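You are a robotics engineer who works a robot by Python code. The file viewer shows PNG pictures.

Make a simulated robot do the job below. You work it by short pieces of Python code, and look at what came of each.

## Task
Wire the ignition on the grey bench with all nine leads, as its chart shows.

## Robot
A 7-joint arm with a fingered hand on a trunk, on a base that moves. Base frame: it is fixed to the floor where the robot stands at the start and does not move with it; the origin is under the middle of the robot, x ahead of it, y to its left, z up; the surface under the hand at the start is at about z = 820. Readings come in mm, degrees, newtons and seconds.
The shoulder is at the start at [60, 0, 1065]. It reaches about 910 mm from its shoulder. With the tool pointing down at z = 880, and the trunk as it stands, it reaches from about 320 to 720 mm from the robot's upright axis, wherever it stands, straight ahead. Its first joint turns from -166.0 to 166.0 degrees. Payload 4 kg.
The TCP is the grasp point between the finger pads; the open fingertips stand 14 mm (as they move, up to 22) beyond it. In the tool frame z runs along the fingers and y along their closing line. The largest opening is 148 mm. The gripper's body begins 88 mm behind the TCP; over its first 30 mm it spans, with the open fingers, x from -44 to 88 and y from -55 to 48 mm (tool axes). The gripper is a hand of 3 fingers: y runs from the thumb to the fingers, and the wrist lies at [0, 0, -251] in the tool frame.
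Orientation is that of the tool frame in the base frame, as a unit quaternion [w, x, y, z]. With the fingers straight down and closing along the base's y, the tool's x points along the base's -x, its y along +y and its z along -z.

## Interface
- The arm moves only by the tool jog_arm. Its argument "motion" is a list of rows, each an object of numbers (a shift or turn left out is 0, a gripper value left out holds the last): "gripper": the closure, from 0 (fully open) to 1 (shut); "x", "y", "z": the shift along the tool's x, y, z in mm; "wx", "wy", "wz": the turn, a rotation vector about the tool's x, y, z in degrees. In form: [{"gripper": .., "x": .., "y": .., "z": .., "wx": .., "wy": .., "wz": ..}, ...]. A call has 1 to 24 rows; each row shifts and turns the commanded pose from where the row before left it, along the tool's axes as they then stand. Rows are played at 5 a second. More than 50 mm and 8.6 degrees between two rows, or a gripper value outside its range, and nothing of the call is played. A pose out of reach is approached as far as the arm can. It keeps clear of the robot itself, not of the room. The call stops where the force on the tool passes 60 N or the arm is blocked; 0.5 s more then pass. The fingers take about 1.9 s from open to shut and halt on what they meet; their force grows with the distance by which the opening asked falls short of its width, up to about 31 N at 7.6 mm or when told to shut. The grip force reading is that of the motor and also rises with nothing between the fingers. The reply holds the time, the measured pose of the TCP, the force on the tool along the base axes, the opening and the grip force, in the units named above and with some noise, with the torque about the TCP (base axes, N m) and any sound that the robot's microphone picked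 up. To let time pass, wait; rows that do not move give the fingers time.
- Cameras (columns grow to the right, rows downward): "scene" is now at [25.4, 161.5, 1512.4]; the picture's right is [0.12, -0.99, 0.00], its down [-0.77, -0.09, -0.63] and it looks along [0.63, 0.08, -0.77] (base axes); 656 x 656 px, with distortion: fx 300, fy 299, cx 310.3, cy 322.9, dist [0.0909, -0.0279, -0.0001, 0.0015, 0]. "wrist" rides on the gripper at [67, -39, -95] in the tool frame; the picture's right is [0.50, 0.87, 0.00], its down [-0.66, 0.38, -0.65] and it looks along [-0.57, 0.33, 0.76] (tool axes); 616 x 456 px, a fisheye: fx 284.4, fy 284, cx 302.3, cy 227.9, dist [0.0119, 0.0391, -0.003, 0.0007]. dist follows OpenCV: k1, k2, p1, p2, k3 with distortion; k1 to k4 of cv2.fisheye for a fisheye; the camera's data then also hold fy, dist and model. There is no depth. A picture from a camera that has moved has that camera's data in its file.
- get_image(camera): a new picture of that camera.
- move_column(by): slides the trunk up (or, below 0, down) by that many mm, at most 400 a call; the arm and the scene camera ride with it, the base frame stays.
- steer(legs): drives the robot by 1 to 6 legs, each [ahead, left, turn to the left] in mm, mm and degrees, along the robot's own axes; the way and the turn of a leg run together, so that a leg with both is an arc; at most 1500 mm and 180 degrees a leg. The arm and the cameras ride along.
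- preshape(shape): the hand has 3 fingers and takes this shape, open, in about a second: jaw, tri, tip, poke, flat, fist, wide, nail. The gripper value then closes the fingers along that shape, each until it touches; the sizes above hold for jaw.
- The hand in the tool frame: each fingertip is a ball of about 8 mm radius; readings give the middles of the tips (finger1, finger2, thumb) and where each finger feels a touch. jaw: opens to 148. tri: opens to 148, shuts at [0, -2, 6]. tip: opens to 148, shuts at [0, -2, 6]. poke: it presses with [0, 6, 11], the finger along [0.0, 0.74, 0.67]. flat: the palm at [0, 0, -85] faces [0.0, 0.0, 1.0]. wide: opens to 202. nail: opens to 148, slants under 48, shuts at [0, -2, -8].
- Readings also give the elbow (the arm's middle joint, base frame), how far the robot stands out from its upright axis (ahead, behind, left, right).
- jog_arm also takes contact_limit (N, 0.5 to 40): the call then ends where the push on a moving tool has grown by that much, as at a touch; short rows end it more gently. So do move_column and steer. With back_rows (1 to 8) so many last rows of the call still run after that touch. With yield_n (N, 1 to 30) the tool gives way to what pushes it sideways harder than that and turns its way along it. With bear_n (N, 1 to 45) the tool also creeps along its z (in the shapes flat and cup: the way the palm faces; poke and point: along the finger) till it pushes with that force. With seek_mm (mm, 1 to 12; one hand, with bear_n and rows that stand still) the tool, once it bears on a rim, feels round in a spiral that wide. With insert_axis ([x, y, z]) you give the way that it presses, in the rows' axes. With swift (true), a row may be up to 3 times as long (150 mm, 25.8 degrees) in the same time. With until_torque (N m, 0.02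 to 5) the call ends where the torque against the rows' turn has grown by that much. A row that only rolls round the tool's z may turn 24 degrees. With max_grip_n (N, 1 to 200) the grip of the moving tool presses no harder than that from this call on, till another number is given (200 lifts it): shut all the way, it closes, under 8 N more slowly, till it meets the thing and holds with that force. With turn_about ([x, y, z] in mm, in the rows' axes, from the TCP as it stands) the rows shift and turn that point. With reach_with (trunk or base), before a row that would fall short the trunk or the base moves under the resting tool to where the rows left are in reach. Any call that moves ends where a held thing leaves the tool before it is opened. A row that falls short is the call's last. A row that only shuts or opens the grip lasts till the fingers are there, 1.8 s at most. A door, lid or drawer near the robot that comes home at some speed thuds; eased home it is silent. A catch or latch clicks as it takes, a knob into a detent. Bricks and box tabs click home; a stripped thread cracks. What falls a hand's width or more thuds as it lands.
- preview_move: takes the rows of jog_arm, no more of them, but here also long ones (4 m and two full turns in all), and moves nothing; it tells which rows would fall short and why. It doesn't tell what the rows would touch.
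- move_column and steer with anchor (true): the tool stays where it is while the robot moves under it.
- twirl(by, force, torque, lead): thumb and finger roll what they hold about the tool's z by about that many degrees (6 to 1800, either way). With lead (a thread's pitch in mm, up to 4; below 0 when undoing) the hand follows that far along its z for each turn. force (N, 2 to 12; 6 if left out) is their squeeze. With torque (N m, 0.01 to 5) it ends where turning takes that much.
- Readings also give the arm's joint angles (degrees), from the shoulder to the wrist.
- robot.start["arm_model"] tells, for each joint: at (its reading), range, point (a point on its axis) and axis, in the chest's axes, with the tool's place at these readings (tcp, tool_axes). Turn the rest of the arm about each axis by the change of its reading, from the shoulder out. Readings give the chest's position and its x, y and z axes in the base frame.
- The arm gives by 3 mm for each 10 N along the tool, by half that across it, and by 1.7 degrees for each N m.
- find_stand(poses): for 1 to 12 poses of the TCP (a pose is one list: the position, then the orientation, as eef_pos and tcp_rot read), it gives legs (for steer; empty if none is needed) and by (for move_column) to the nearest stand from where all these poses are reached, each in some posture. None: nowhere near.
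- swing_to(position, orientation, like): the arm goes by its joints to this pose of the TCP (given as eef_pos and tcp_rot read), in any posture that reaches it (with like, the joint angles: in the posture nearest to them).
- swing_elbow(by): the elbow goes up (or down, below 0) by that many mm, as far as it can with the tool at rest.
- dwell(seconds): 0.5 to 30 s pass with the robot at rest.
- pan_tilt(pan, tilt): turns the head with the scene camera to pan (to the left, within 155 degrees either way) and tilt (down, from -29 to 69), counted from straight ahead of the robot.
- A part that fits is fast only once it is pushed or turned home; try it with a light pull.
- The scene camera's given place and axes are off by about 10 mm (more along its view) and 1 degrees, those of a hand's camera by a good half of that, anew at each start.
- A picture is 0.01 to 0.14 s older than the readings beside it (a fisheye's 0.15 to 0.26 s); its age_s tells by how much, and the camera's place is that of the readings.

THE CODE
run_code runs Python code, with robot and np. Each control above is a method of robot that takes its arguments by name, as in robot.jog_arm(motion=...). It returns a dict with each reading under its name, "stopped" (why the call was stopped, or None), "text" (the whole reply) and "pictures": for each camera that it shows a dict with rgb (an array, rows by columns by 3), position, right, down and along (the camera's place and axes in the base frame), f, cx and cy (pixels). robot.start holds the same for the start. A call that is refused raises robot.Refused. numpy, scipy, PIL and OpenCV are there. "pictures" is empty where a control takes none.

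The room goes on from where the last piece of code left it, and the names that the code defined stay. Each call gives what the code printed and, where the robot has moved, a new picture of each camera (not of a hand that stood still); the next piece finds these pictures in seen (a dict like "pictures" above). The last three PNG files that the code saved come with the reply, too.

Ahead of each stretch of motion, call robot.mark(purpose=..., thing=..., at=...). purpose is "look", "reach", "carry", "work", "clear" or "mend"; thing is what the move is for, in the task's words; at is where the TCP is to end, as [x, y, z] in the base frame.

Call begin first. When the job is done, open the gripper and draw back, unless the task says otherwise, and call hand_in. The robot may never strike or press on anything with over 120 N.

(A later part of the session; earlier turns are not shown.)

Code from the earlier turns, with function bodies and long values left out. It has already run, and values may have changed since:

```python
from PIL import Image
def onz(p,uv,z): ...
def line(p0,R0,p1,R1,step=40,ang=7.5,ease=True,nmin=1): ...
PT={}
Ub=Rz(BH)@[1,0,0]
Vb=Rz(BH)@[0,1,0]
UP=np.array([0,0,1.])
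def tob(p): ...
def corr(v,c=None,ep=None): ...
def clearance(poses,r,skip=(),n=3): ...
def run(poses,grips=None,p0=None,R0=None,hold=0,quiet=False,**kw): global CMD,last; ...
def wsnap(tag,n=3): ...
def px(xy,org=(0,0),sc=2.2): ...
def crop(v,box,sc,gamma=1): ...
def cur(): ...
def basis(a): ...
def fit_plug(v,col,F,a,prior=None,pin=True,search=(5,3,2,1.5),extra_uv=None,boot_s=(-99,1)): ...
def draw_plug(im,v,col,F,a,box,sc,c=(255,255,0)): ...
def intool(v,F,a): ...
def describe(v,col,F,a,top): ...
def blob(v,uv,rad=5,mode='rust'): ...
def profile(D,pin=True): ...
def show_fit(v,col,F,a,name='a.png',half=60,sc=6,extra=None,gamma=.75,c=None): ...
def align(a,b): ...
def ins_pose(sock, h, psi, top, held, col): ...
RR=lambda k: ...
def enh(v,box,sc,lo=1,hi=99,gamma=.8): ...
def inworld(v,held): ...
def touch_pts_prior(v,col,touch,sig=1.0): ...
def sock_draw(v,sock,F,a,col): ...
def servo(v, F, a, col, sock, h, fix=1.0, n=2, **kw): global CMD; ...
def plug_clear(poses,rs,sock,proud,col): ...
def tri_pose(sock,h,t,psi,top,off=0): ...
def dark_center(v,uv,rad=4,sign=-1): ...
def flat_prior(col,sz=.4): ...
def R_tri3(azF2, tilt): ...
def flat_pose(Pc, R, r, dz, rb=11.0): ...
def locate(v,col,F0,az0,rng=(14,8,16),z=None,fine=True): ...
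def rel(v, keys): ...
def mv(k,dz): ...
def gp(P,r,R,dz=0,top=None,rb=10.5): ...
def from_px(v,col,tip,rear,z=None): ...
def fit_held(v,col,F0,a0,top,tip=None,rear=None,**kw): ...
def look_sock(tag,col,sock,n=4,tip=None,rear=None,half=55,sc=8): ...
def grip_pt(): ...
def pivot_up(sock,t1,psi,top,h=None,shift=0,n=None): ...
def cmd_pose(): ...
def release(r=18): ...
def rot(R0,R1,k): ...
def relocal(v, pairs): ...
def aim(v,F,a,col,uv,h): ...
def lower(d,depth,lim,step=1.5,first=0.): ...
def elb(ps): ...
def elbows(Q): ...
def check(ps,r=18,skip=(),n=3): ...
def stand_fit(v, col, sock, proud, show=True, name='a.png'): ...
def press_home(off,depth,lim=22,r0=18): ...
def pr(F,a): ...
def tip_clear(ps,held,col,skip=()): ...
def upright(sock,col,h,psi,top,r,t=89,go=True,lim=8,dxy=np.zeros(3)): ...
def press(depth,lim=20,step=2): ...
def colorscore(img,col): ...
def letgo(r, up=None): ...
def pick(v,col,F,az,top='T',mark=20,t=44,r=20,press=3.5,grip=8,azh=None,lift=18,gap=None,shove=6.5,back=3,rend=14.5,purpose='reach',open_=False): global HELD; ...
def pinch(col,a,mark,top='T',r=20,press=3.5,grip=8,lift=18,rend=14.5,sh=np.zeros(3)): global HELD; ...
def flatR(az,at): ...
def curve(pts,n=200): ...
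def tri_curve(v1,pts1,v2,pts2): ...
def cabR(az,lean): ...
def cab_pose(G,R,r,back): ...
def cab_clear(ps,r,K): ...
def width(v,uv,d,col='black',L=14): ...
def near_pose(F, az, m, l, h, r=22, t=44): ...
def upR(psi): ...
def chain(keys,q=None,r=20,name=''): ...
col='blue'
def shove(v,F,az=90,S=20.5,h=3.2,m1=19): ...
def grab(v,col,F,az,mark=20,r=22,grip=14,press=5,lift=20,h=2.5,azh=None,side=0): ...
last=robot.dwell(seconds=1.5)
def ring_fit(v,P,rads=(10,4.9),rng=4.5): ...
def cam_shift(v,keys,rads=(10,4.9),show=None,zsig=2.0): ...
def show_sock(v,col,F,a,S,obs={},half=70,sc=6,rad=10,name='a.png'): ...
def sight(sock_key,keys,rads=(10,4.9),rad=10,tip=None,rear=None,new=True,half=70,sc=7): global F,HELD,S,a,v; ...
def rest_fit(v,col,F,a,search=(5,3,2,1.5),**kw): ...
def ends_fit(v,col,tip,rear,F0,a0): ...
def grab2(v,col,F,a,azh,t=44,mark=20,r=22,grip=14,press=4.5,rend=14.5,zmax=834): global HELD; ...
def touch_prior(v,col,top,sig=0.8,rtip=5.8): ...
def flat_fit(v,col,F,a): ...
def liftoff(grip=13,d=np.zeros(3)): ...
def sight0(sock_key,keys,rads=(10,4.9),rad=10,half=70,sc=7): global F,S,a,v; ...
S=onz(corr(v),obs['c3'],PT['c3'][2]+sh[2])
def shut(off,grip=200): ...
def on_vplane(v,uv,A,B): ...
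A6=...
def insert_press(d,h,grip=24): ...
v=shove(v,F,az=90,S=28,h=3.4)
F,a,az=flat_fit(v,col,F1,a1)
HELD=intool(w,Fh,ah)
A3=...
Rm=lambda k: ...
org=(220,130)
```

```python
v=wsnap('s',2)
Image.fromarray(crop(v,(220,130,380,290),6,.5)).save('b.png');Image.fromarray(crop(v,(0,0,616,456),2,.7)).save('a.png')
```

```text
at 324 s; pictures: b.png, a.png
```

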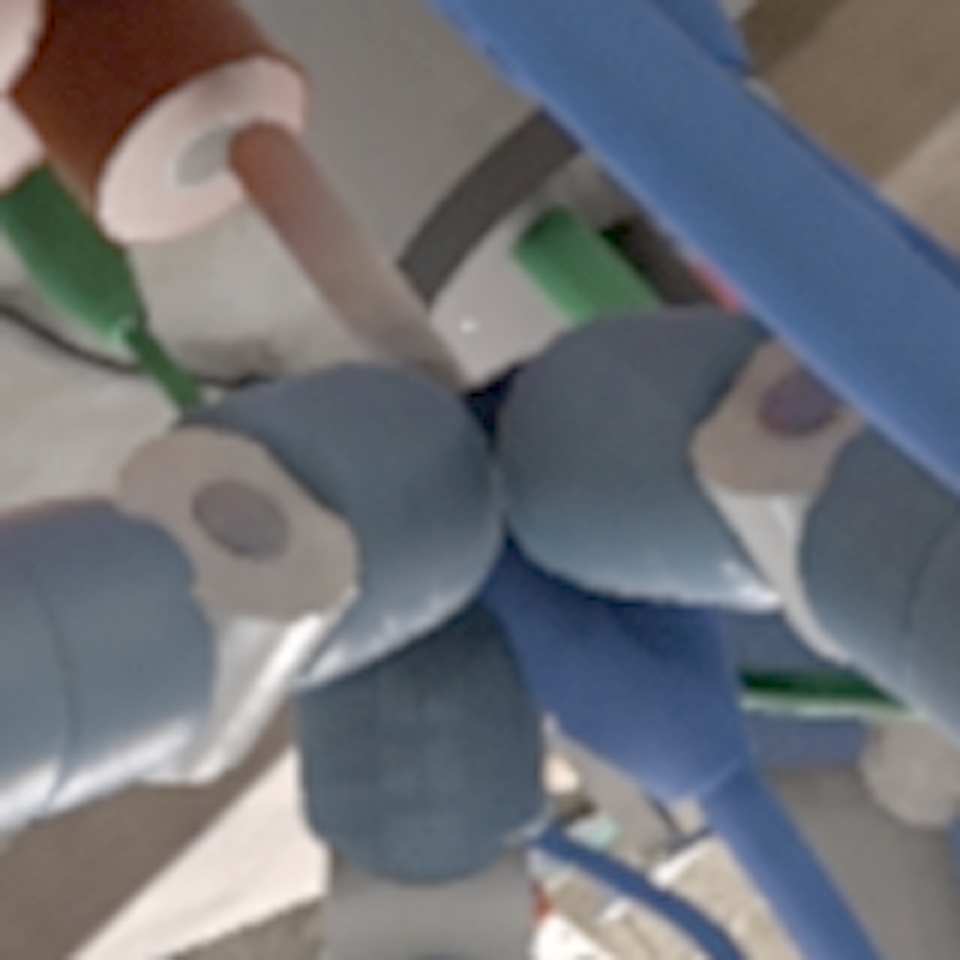

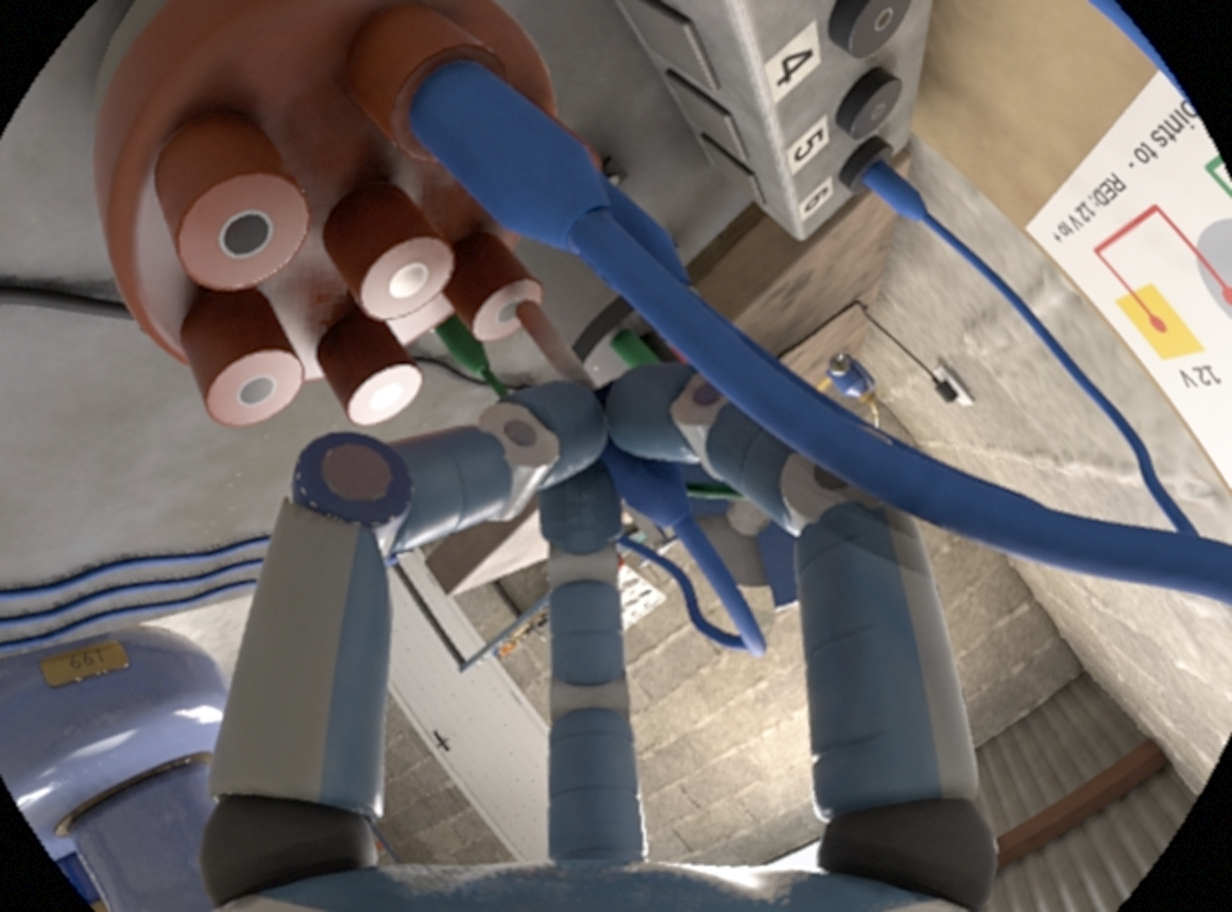

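```python
org=(220,130)
sight('c2',['c2','c0','c4','c1','c5'],tip=px((252,137),org,6),rear=px((724,784),org,6),new=False)
show_fit(v,col,F,a,name='b.png',half=80,sc=6,gamma=.5,c=np.array([300,210]));print(v.get('age_s'),v['tips'],tob(F+30*a)-tob(S),tob(v['position'])-tob(S))
```

```text
c2 [1.3 4.4] 11.2 | c0 [1.2 2.4] 17.2 | c4 [2.4 3.2] 16.9 | c1 [0.4 0.9] 13.7 | c5 [0.2 0.9] 12.9 | 
shift [-1.4 -0.6 -2.9] res [ 0.3  0.7 -0.5  1.   0.2  0.5 -0.3 -2.2  0.2 -0.7]
(51, 0.28) F_tool [ 1.  -3.8 17.2] t 34.5 skew -12.9 marks [12.6, 14.1, 5.2] dist [14.0, 13.4, 14.0]
tip-S [5.7 2.3 4. ] [ 0.14  0.15 -0.98]
box (np.int64(204), np.int64(107), np.int64(344), np.int64(247)) 7
box (np.int64(220), np.int64(130), np.int64(380), np.int64(290)) sc 6
0.239 [[ 10.2   4.9   3.2]
 [-11.9   0.7   3.3]
 [ -0.2  -7.5   2.8]] [5.26 3.27 4.04] [ 36.13 120.26  77.41]
at 324 s; pictures: a.png, b.png
```

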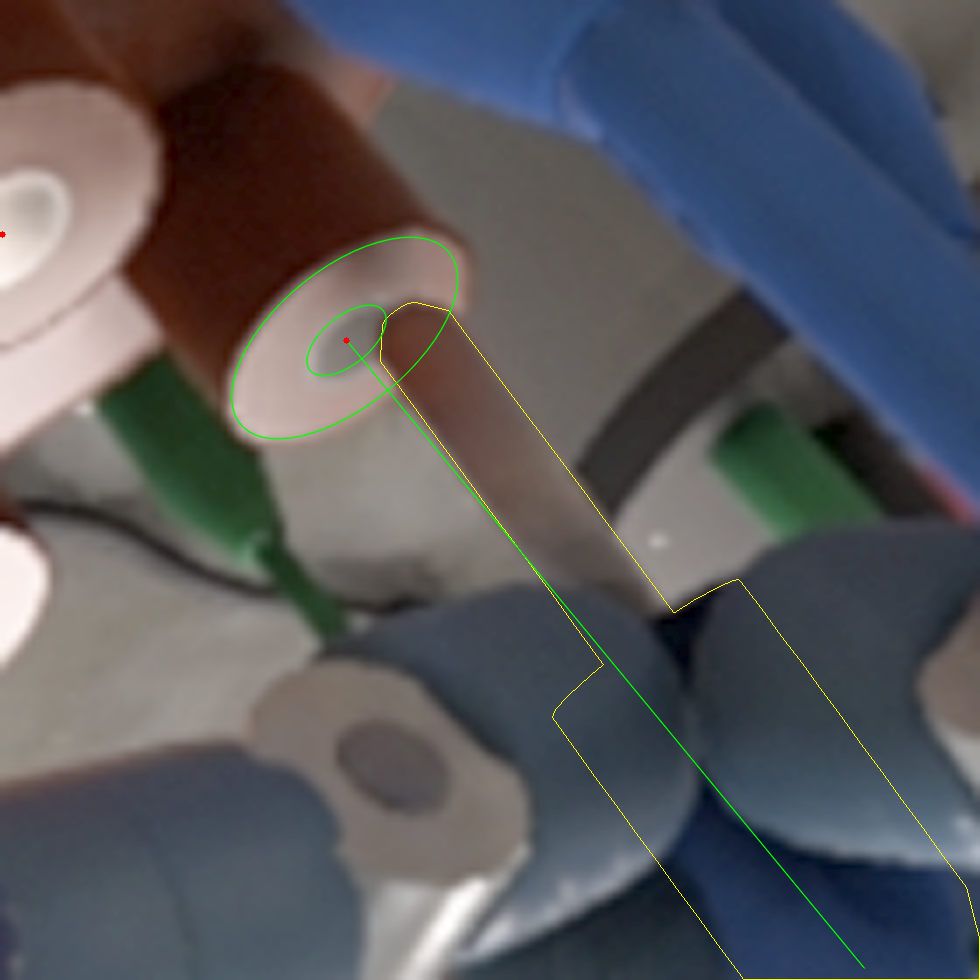

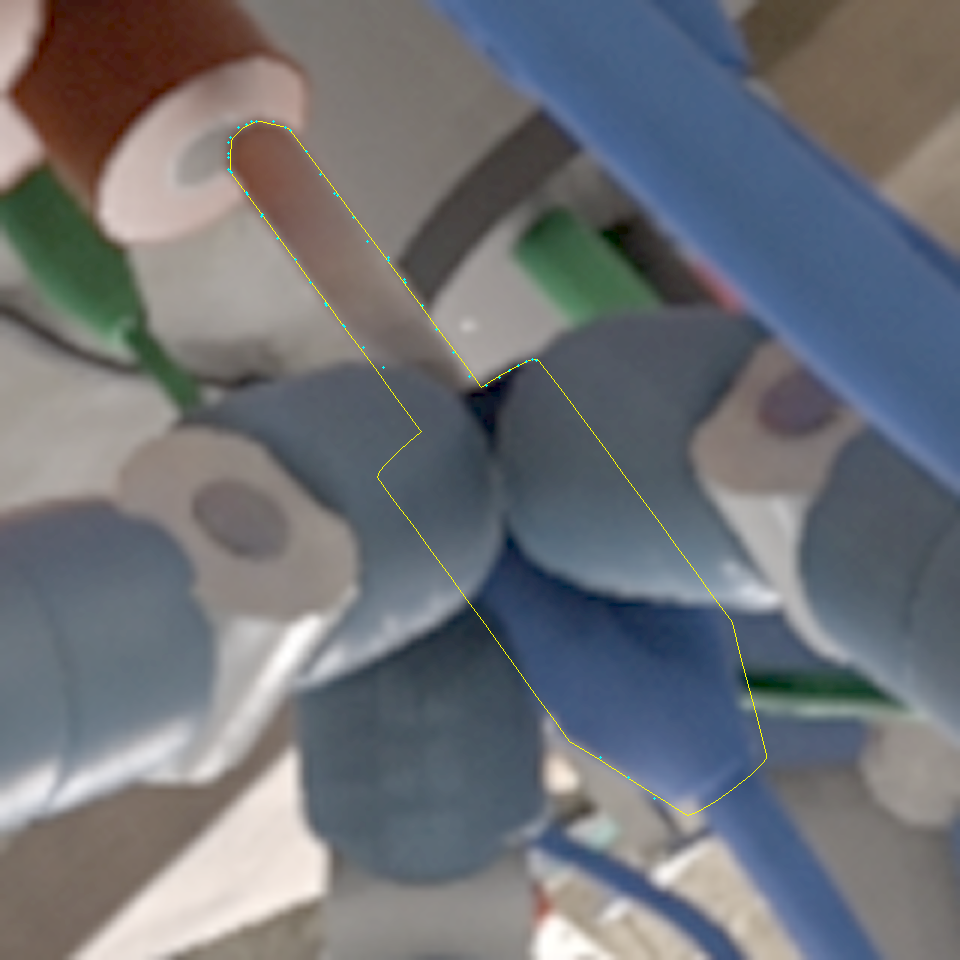

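```python
p0,R0=cur();d=-6.3*Ub-3.4*Vb
run([(p0+d+[0,0,.6],R0),(p0+d+[0,0,-4],R0),(p0+d+[0,0,-4]+5*a,R0),(p0+d+[0,0,-4]+9*a,R0)],None,p0,R0,contact_limit=4)
print('moved',tob(cur()[0])-tob(p0));v=wsnap('s',3)
Image.fromarray(crop(v,(220,130,380,290),6,.5)).save('b.png')
```

```text
t 325.0 stop stopped in row 4: the force on the tool changed by as much as was asked; the commanded pose now lies on the row's line, as far along as the tool got p [750.1 188.1 962.3] F [-1.0, 1.6, -0.2] M [0.07, 0.0, -0.01] w 11.2 ff 13.2 tips [[9.8, 6.0, 5.7], [-11.9, 1.5, 4.5], [0.3, -5.9, 1.7]] q [-41, 46, -28, 83, -32, 64, 106] {'touch': [[4.7, 5.4, 9.1], [-8.3, 3.1, 11.3], [0.5, -6.2, 9.8]], 'stopped in row 4': "the force on the tool changed by as much as was asked; the commanded pose now lies on the row's line, as far along as the tool got"}
   err [ 0.1 -1.4  5.1] [ 0.05  0.09 -0.02]
moved [-4.92 -3.53 -7.52]
at 325 s; pictures: scene, wrist, b.png
```

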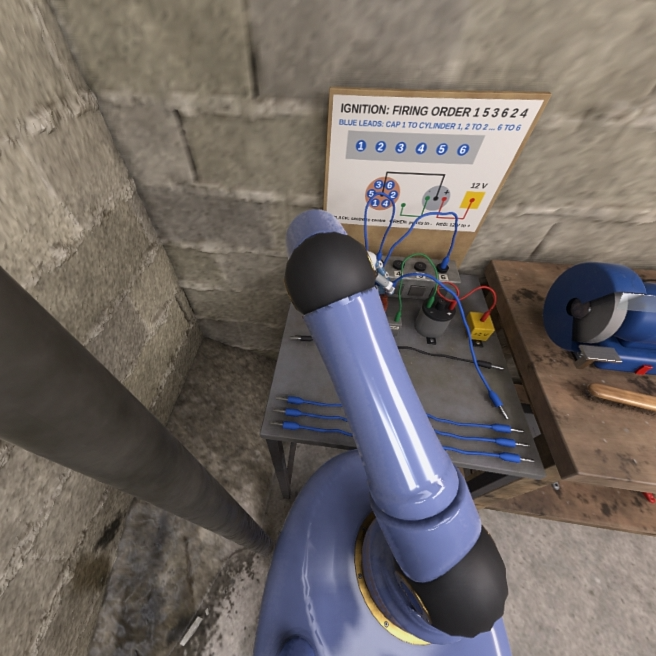

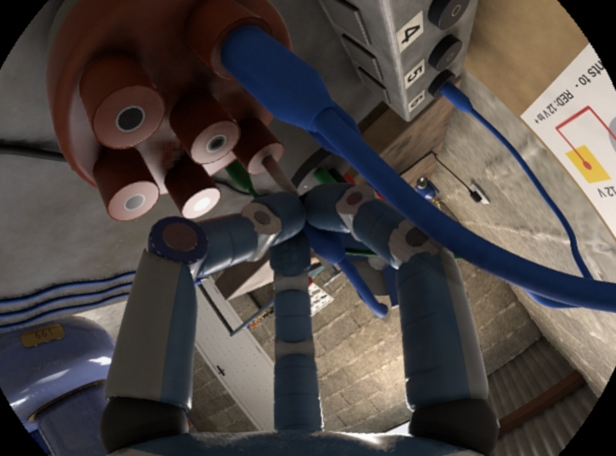

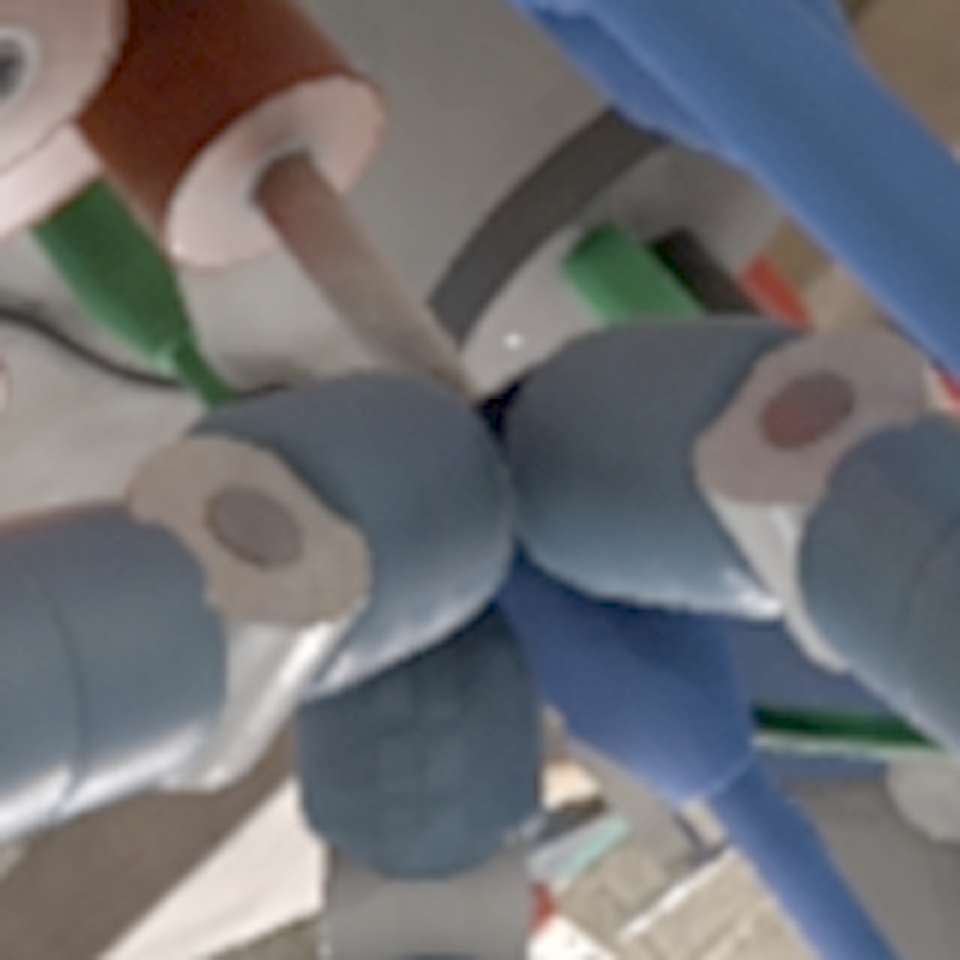

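```python
sh,obs=cam_shift(v,['c0','c4','c1','c5'],(10,4.9))
hole=px((277,178),org,6)
S=onz(corr(v),hole,PT['c2'][2]+sh[2]);print(tob(S),tob(PT['c2']+sh))
q=corr(v);F0,a0=inworld(v,HELD);e=basis(a0);pr=touch_prior(v,col,'T',sig=1.0)
def prior(F,a):
    s=(S[2]-F[2])/a[2];return np.r_[pr(F,a),((F+s*a)-S)[:2]/.4]
F,a,info=fit_plug(v,col,F0,a0,prior,extra_uv=[(-36.3,px((730,782),org,6))],search=(4,2,1.5));print(info);describe(v,col,F,a,'T')
print('front-S',tob(F)-tob(S),'tip',tob(F+30*a)-tob(S),'lean',np.degrees(np.arccos(-a[2])))
show_fit(v,col,F,a,name='b.png',half=80,sc=6,gamma=.5,c=np.array([300,210]));print([(tob(x+0)-tob(S)).round(1) for x in v['tips']@v['R'].T+v['tcp']])
```

```text
c0 [-0.8  1. ] 12.4 | c4 [0.3 1.8] 17.3 | c1 [-1.8 -0.2] 14.1 | c5 [-1.3  0.3] 11.2 | 
shift [-1.9 -0.3 -1.1] res [-0.1  0.9  0.4  1.2 -0.7 -1.9  0.2 -0.2]
[358.99  32.38 923.34] [358.45  31.97 923.34]
(46, 0.47)
F_tool [ 0.6 -3.1 17.6] t 31.2 skew -14.4 marks [11.2, 13.5, 5.8] dist [13.5, 13.0, 15.1]
front-S [-2.78 -5.3  24.83] tip [ 0.82  1.59 -4.14] lean 15.020588176374645
box (np.int64(220), np.int64(130), np.int64(380), np.int64(290)) sc 6
[array([ 6.1,  0.3, 38.9]), array([-15.9,  -2.5,  37.9]), array([-6.7,  7.8, 33.4])]
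at 325 s; pictures: b.png
```

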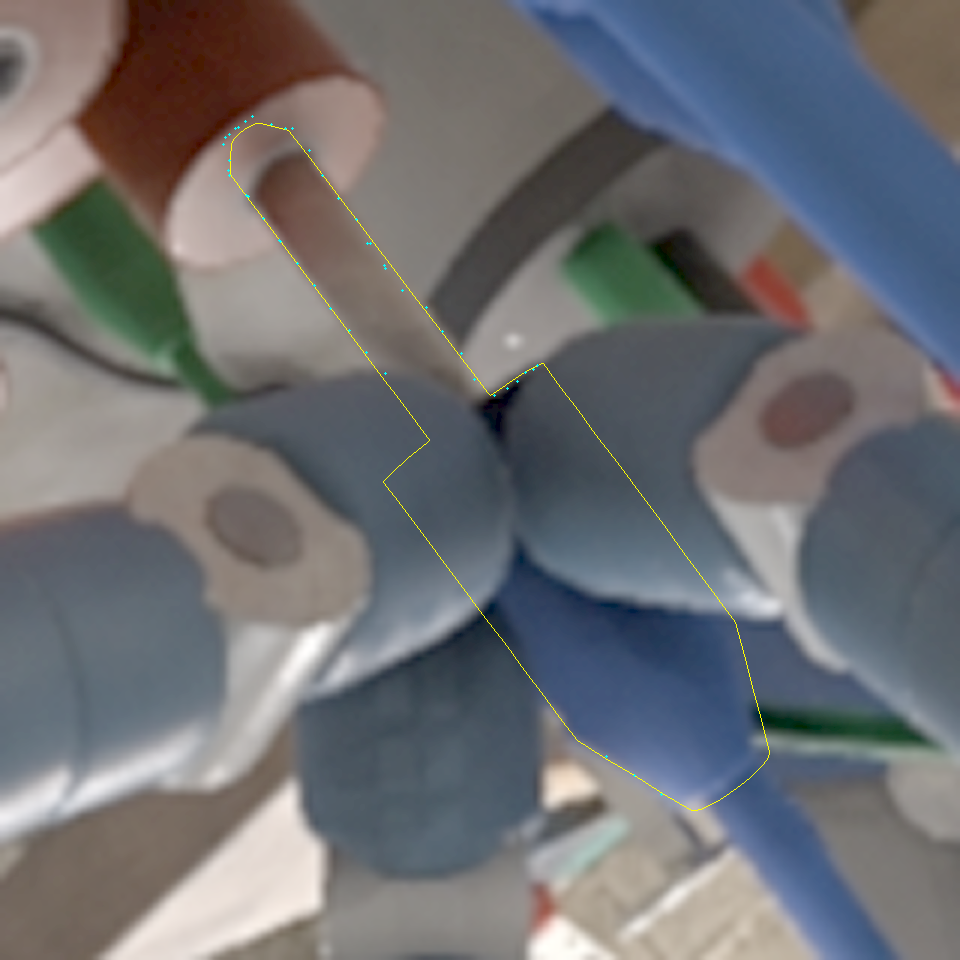

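```python
p0,R0=cur();d=4.2*Ub+7.8*Vb
robot.mark(purpose='work',thing='blue lead 2: put the pin into cap tower 2',at=list(p0+d-[0,0,7]))
run([(p0+.5*d+[0,0,-.3],R0),(p0+.9*d+[0,0,-2],R0),(p0+d+[0,0,-5],R0),(p0+d+[0,0,-7.5],R0),(p0+d+[0,0,-9.5],R0)],None,p0,R0,contact_limit=4)
print('moved',tob(cur()[0])-tob(p0));v=wsnap('s',3)
Image.fromarray(crop(v,(220,130,380,290),6,.5)).save('b.png')
```

```text
t 326.5 stop stopped in row 4: the force on the tool changed by as much as was asked; the commanded pose now lies on the row's line, as far along as the tool got p [755.7 193.9 958.8] F [-1.5, -1.0, -0.2] M [-0.02, 0.02, -0.03] w 9.7 ff 13.6 tips [[10.0, 3.3, 5.1], [-11.9, 1.5, 4.5], [-0.5, -4.9, 1.9]] q [-41, 47, -28, 82, -31, 65, 106] {'touch': [[6.2, 5.0, 9.2], [-7.8, 2.8, 10.2], [0.1, -1.4, 6.0]], 'stopped in row 4': "the force on the tool changed by as much as was asked; the commanded pose now lies on the row's line, as far along as the tool got"}
   err [ 0.2 -0.9  5.8] [-0.13  0.1  -0.11]
moved [ 4.29  7.07 -3.33]
at 327 s; pictures: scene, wrist, b.png
```

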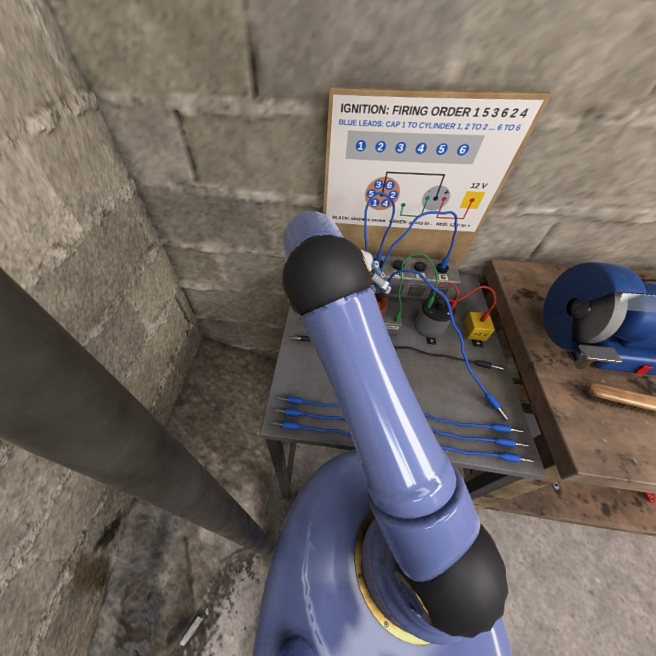

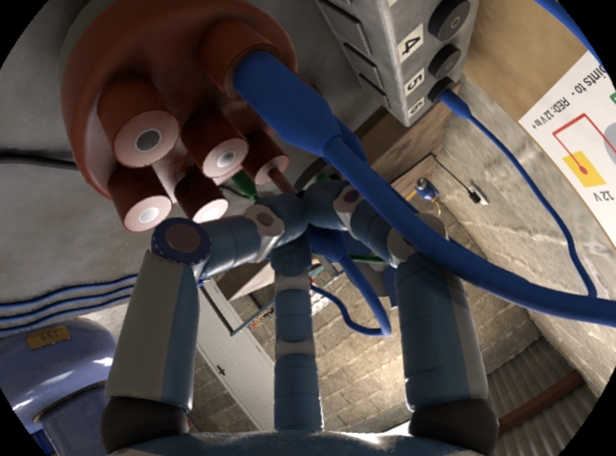

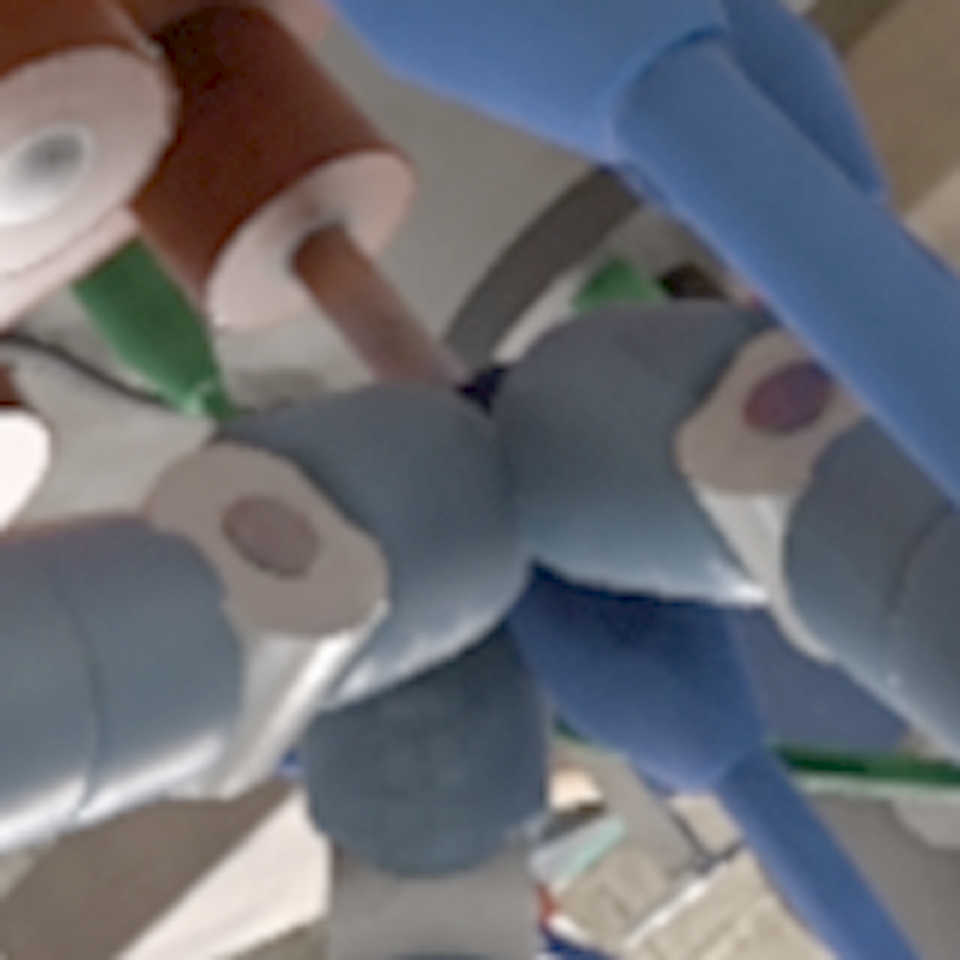

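```python
sh,obs=cam_shift(v,['c0','c4','c1','c5'],(10,4.9))
hole=px((314,247),org,6)
S=onz(corr(v),hole,PT['c2'][2]+sh[2]);print(tob(S),tob(PT['c2']+sh))
pr=touch_prior(v,col,'T',sig=1.5)
def prior(F,a):
    s=(S[2]-F[2])/a[2];return np.r_[pr(F,a),((F+s*a)-S)[:2]/.4]
F,a,info=fit_plug(v,col,S+[0,0,21],-UP,prior,extra_uv=[(-36.3,px((742,765),org,6))],search=(4,2,1.5));print(info);describe(v,col,F,a,'T')
print('front-S',tob(F)-tob(S),'tip',tob(F+30*a)-tob(S),'lean',np.degrees(np.arccos(-a[2])))
show_fit(v,col,F,a,name='b.png',half=80,sc=6,gamma=.5,c=np.array([300,210]));print([(tob(x+0)-tob(S)).round(1) for x in v['tips']@v['R'].T+v['tcp']])
```

```text
c0 [1.3 1.5] 13.4 | c4 [1.8 1.6] 16.7 | c1 [-0.3 -0.8] 17.6 | c5 [-0.3 -0.3] 11.9 | 
shift [-1.3 -1.4 -1.6] res [-0.   2.7  0.3  1.1 -0.9 -1.4  0.2 -0.3]
[359.93  31.04 922.84] [359.21  31.01 922.84]
(35, 0.34)
F_tool [-0.9 -2.4 19.5] t 43.0 skew -3.8 marks [13.2, 13.8, 10.1] dist [13.5, 13.1, 14.6]
front-S [ 0.01  0.33 21.26] tip [ 0.11 -0.18 -8.74] lean 0.9993008315677552
box (np.int64(220), np.int64(130), np.int64(380), np.int64(290)) sc 6
[array([ 9.2, 10.4, 34.4]), array([-12.2,   5.4,  34.9]), array([-3.4, 14.7, 31.1])]
at 327 s; pictures: b.png
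```

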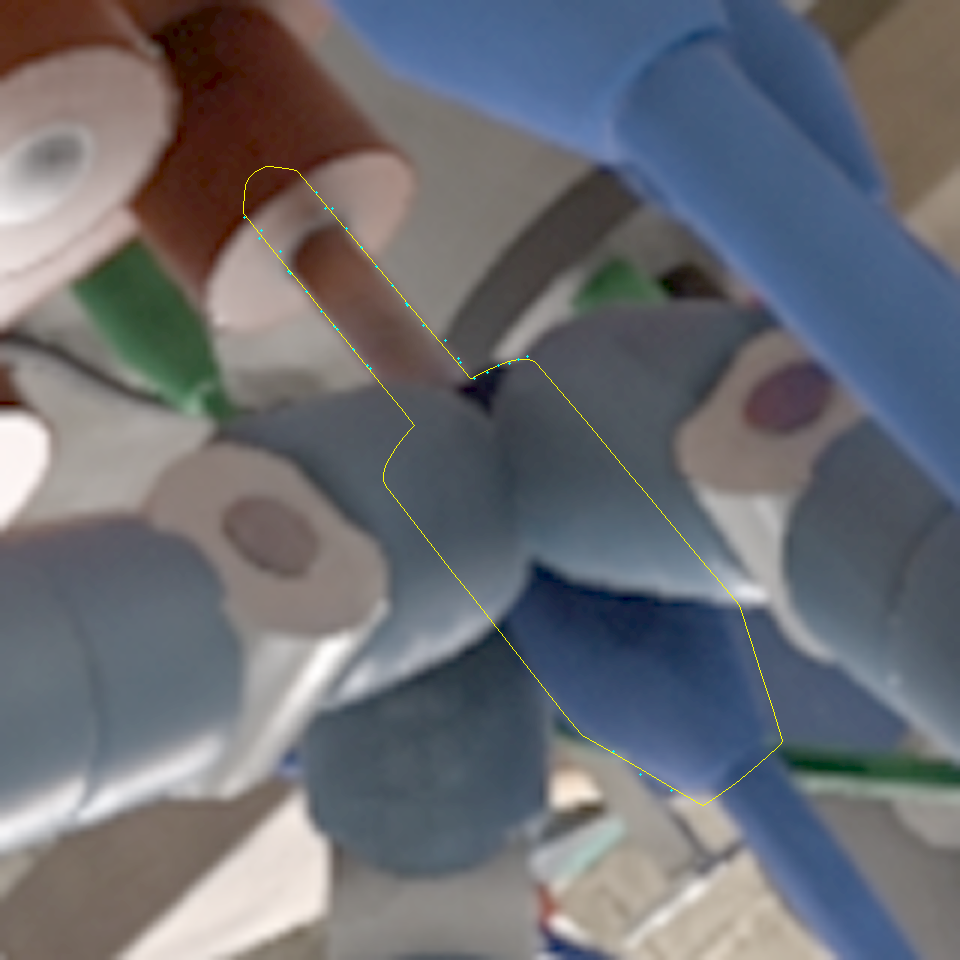

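```python
lower(np.array([-.8,-.6,0]),5,3.5,step=1.7)
v=wsnap('s',3);Image.fromarray(crop(v,(220,130,380,290),6,.5)).save('b.png')
upright(PT['c2'],col,37,90,'T',21,t=87,go=False)
p0,R0=cmd_pose();p1,R1=tri_pose(PT['c2'],37,87,90,'T');ps=line(p0,R0,p1,R1,step=4,ang=7.5,ease=True);print(cab_clear(ps,21,A6),cab_clear(ps,21,A3))
```

```text
t 327.8 stop stopped in row 4: the force on the tool changed by as much as was asked; the commanded pose now lies on the row's line, as far along as the tool got p [755.7 194.1 958.4] F [-0.3, 0.0, 1.3] M [-0.04, -0.01, 0.03] w 8.3 ff 13.3 tips [[10.0, 3.3, 5.1], [-11.9, 1.5, 4.5], [0.4, -4.8, 2.1]] q [-41, 47, -28, 82, -31, 65, 106] {'touch': [[4.8, 6.4, 8.7], [-7.6, 3.2, 10.9], [-0.2, -2.3, 7.0]], 'stopped in row 4': "the force on the tool changed by as much as was asked; the commanded pose now lies on the row's line, as far along as the tool got"}
   err [1.  0.6 4.3] [-0.   -0.06  0.05]
moved [-0.   0.2 -0.4]
n 8 q end [-12.  39. -13.  74.   5.  68.  89.   0.] qmin [-39.  39. -27.  74. -29.  64.  89.] qmax [-12.  46. -13.  81.   5.  68. 105.   0.] pole min 240.0 end 334.0 elbow [ 450.  253. 1305.]
[('plc6', (2.3, 0, 9)), ('twc0', (10.4, 0, 0)), ('twc2', (11.8, 0, 0))]
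[1.9, 1.7, 1.8, 2.3, 2.9, 3.7, 4.6, 5.0]
[4.0, -0.0, -6.0, -8.0, -9.0, -5.0, -1.0, 2.0] [-2.0, 0.0, 2.0, 3.0, 2.0, 0.0, -2.0, 4.0]
at 328 s; pictures: scene, wrist, b.png
```

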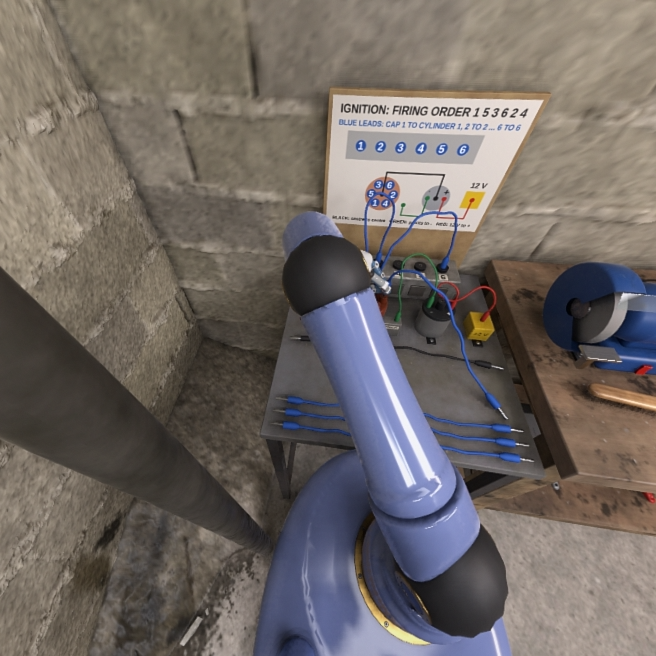

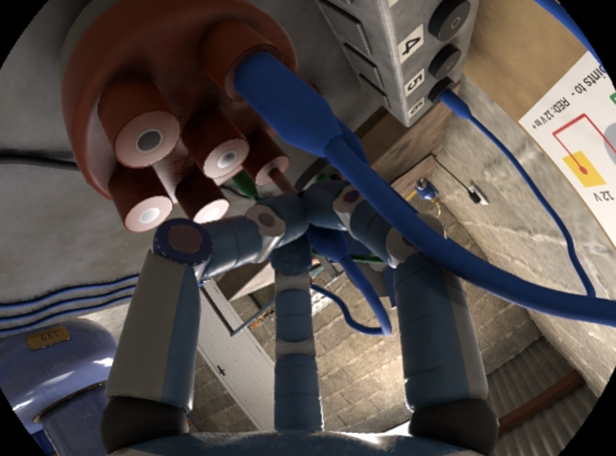

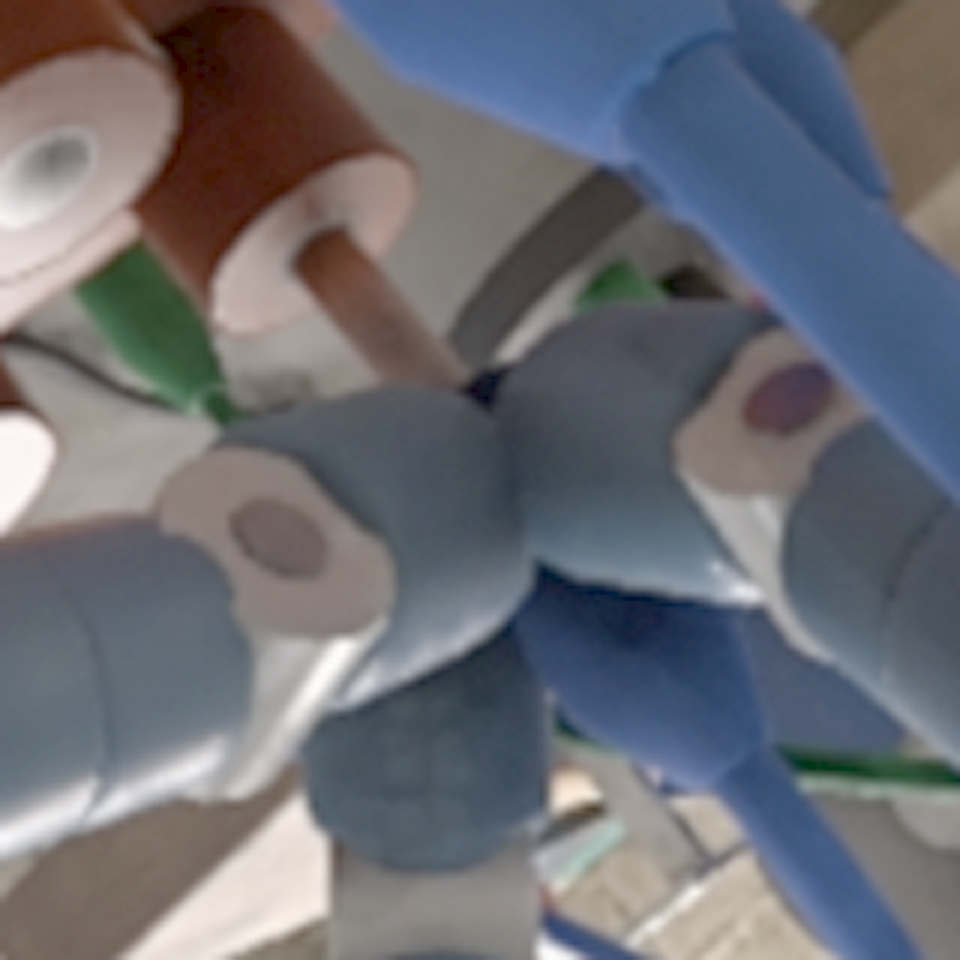

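```python
for t in (60,66,72,80):
  for psi in (95,105,115,125):
    p3,R3=tri_pose(PT['c2'],39,t,psi,'T');pp=[(p3,R3),(p3-[0,0,19],R3)];print(t,psi,clearance(pp[:1],21,(),3)[:1],clearance(pp[1:],14,(),3)[:2],cab_clear(pp[:1],21,A6),cab_clear(pp[1:],14,A6),cab_clear(pp[:1],21,A3),cab_clear(pp[1:],14,A3))
```

```text
60 95 [('plc6', (15.1, 0, 9))] [('twc2', (5.2, 0, 0)), ('plc6', (5.5, 0, 10))] [-8.0] [-7.0] [-0.0] [-3.0]
60 105 [('plc6', (11.9, 0, 8))] [('plc6', (3.9, 0, 10)), ('twc2', (5.2, 0, 0))] [-8.0] [-8.0] [7.0] [6.0]
60 115 [('plc6', (9.0, 0, 8))] [('plc6', (3.3, 0, 10)), ('twc2', (5.2, 0, 0))] [-3.0] [-3.0] [11.0] [9.0]
60 125 [('plc6', (6.6, 0, 8))] [('plc6', (3.5, 0, 10)), ('twc2', (5.2, 0, 0))] [3.0] [3.0] [12.0] [13.0]
66 95 [('plc6', (15.3, 0, 8))] [('twc2', (6.6, 0, 0)), ('plc6', (7.2, 0, 10))] [-9.0] [-10.0] [-1.0] [-4.0]
66 105 [('plc6', (11.9, 0, 8))] [('plc6', (5.0, 0, 10)), ('twc2', (6.6, 0, 0))] [-8.0] [-8.0] [8.0] [5.0]
66 115 [('plc6', (8.8, 0, 8))] [('plc6', (3.6, 0, 10)), ('twc2', (6.6, 0, 0))] [-7.0] [-8.0] [14.0] [12.0]
66 125 [('plc6', (6.2, 0, 8))] [('plc6', (3.2, 0, 10)), ('twc2', (6.6, 0, 0))] [-2.0] [-2.0] [16.0] [14.0]
72 95 [('plc6', (15.3, 0, 8))] [('twc2', (8.0, 0, 0)), ('plc6', (9.0, 0, 10))] [-7.0] [-9.0] [2.0] [-1.0]
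72 105 [('plc6', (11.9, 0, 8))] [('plc6', (6.1, 0, 10)), ('twc2', (8.0, 0, 0))] [-9.0] [-10.0] [8.0] [5.0]
72 115 [('plc6', (8.6, 0, 8))] [('plc6', (4.0, 0, 10)), ('twc2', (8.0, 0, 0))] [-7.0] [-8.0] [15.0] [12.0]
72 125 [('plc6', (5.9, 0, 8))] [('plc6', (2.9, 0, 10)), ('twc2', (8.0, 0, 0))] [-6.0] [-6.0] [18.0] [17.0]
80 95 [('plc6', (15.3, 0, 8))] [('twc2', (10.0, 0, 0)), ('plc6', (11.3, 0, 10))] [-4.0] [-6.0] [-4.0] [-2.0]
80 105 [('plc6', (11.7, 0, 8))] [('plc6', (7.8, 0, 10)), ('twc2', (10.0, 0, 0))] [-7.0] [-6.0] [2.0] [-0.0]
80 115 [('plc6', (8.4, 0, 8))] [('plc6', (4.8, 0, 10)), ('twc2', (10.0, 0, 0))] [-10.0] [-8.0] [11.0] [10.0]
80 125 [('plc6', (5.5, 0, 8))] [('plc6', (2.6, 0, 10)), ('twc2', (10.0, 0, 0))] [-8.0] [-9.0] [19.0] [17.0]
at 328 s; pictures: none, as the robot has not moved
```

```python
v=upright(PT['c2'],col,38,107,'T',21,t=72,dxy=np.array([-.8,-.5,0]))
F,a,off=stand_fit(v,col,PT['c2']+[-1,-1,-1],20)
```

```text
n 6 q end [-21.  37. -16.  80. -10.  62.  86.   0.] qmin [-39.  37. -27.  80. -29.  61.  86.] qmax [-21.  45. -16.  82. -10.  64. 105.   0.] pole min 239.0 end 299.0 elbow [ 439.  287. 1313.]
[('plc6', (2.3, 0, 9)), ('twc0', (10.9, 0, 0)), ('twc2', (11.9, 0, 0))]
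[1.4, 1.9, 2.6, 3.4, 4.3, 4.0]
t 331.6 stop None p [756.  183.9 967.5] F [0.0, 0.5, 0.3] M [-0.03, -0.04, 0.0] w 27.6 ff 0.0 tips [[21.5, 14.4, 7.1], [-17.6, 10.5, 6.5], [0.2, -20.9, 5.6]] q [-21, 37, -16, 80, -10, 62, 85] {}
   err [ 0.9  0.5 -0.6] [-0.29  0.11  0.37]
(59, 0.45) F-sock [-1.2 -0.6 18.6] a [ 0.05  0.05 -1.  ] grip at 19.6 offset [-3.1 -2.6 -0.3] tool [-3.5  1.9  1. ]
box (np.int64(222), np.int64(129), np.int64(362), np.int64(269)) sc 5
at 332 s; pictures: scene, wrist, a.png
```

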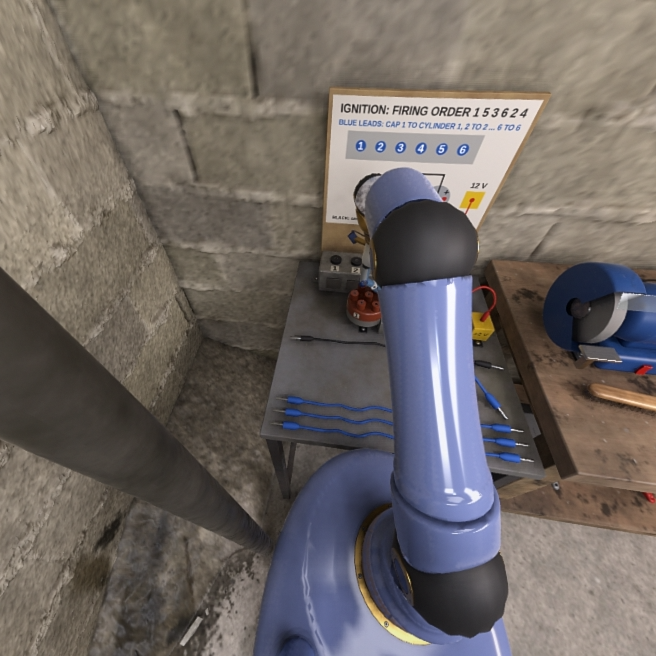

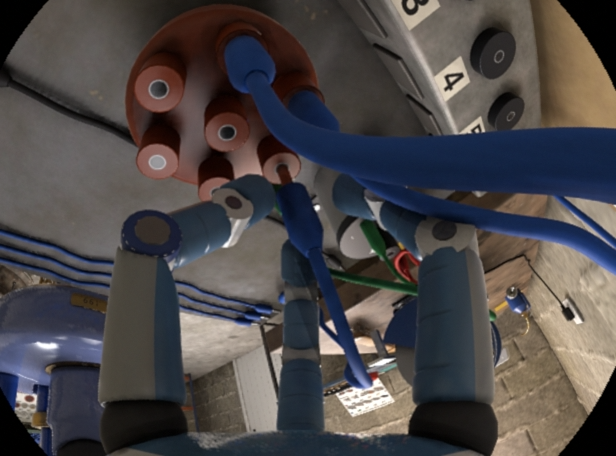

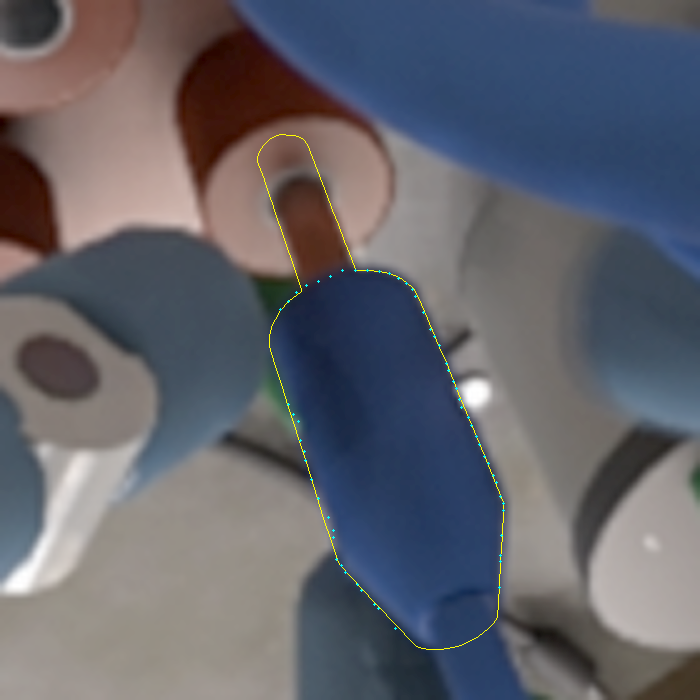

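```python
v=wsnap('s',3);Image.fromarray(crop(v,(230,60,560,330),4,.55)).save('b.png');print(v['tips'],last.get('touch'))
```

```text
[[ 21.5  14.4   7.1]
 [-17.6  10.5   6.5]
 [  0.2 -20.9   5.6]] None
at 332 s; pictures: b.png
```

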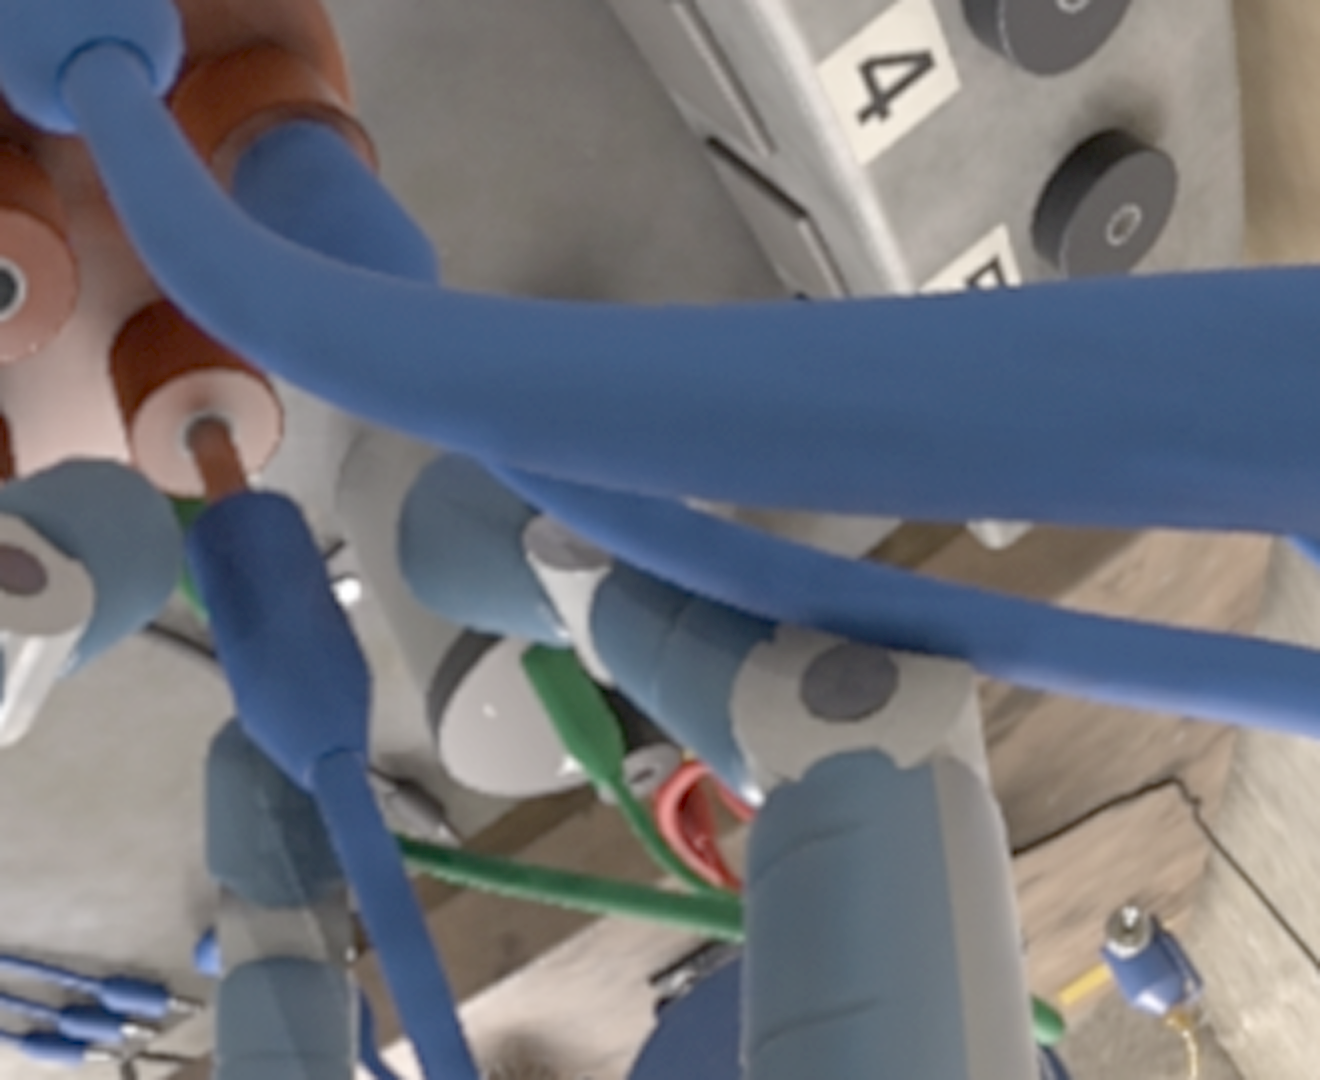

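```python
rr=shut(0.5*off*[1,1,0],28)
v=wsnap('s',3);Image.fromarray(crop(v,(220,130,380,290),6,.5)).save('b.png')
if rr.max()<17 and rr.min()>9 and last['force'][2]<8:
    press(28,lim=20,step=2.5);v=wsnap('s',3);Image.fromarray(crop(v,(220,130,380,290),6,.5)).save('c.png')
```

```text
shut [-0.2, -0.1, 0.0] 24.1 [[7.1, 3.9, 5.0], [-6.2, 5.0, 5.6], [1.2, -9.0, 8.1]] r [14.5 12.8 14.5] z [7.1 6.7 6.5]
t 336.0 stop None p [753.4 184.9 944.5] F [3.0, 4.3, 16.6] M [0.08, -0.12, -0.03] w 11.7 ff 27.7 tips [[11.0, 8.2, 6.2], [-9.8, 6.2, 6.4], [-0.1, -11.1, 3.4]] q [-21, 38, -16, 82, -10, 58, 86] {'touch': [[8.0, 5.5, 4.6], [-6.3, 5.0, 4.2], [1.6, -7.2, 6.7]], 'heard': 'snap'}
   err [0.1 3.1 5.2] [-0.05 -0.3   0.09]
HEARD snap moved [ -0.8   0.3 -21.4]
at 336 s; pictures: scene, wrist, b.png, c.png
```

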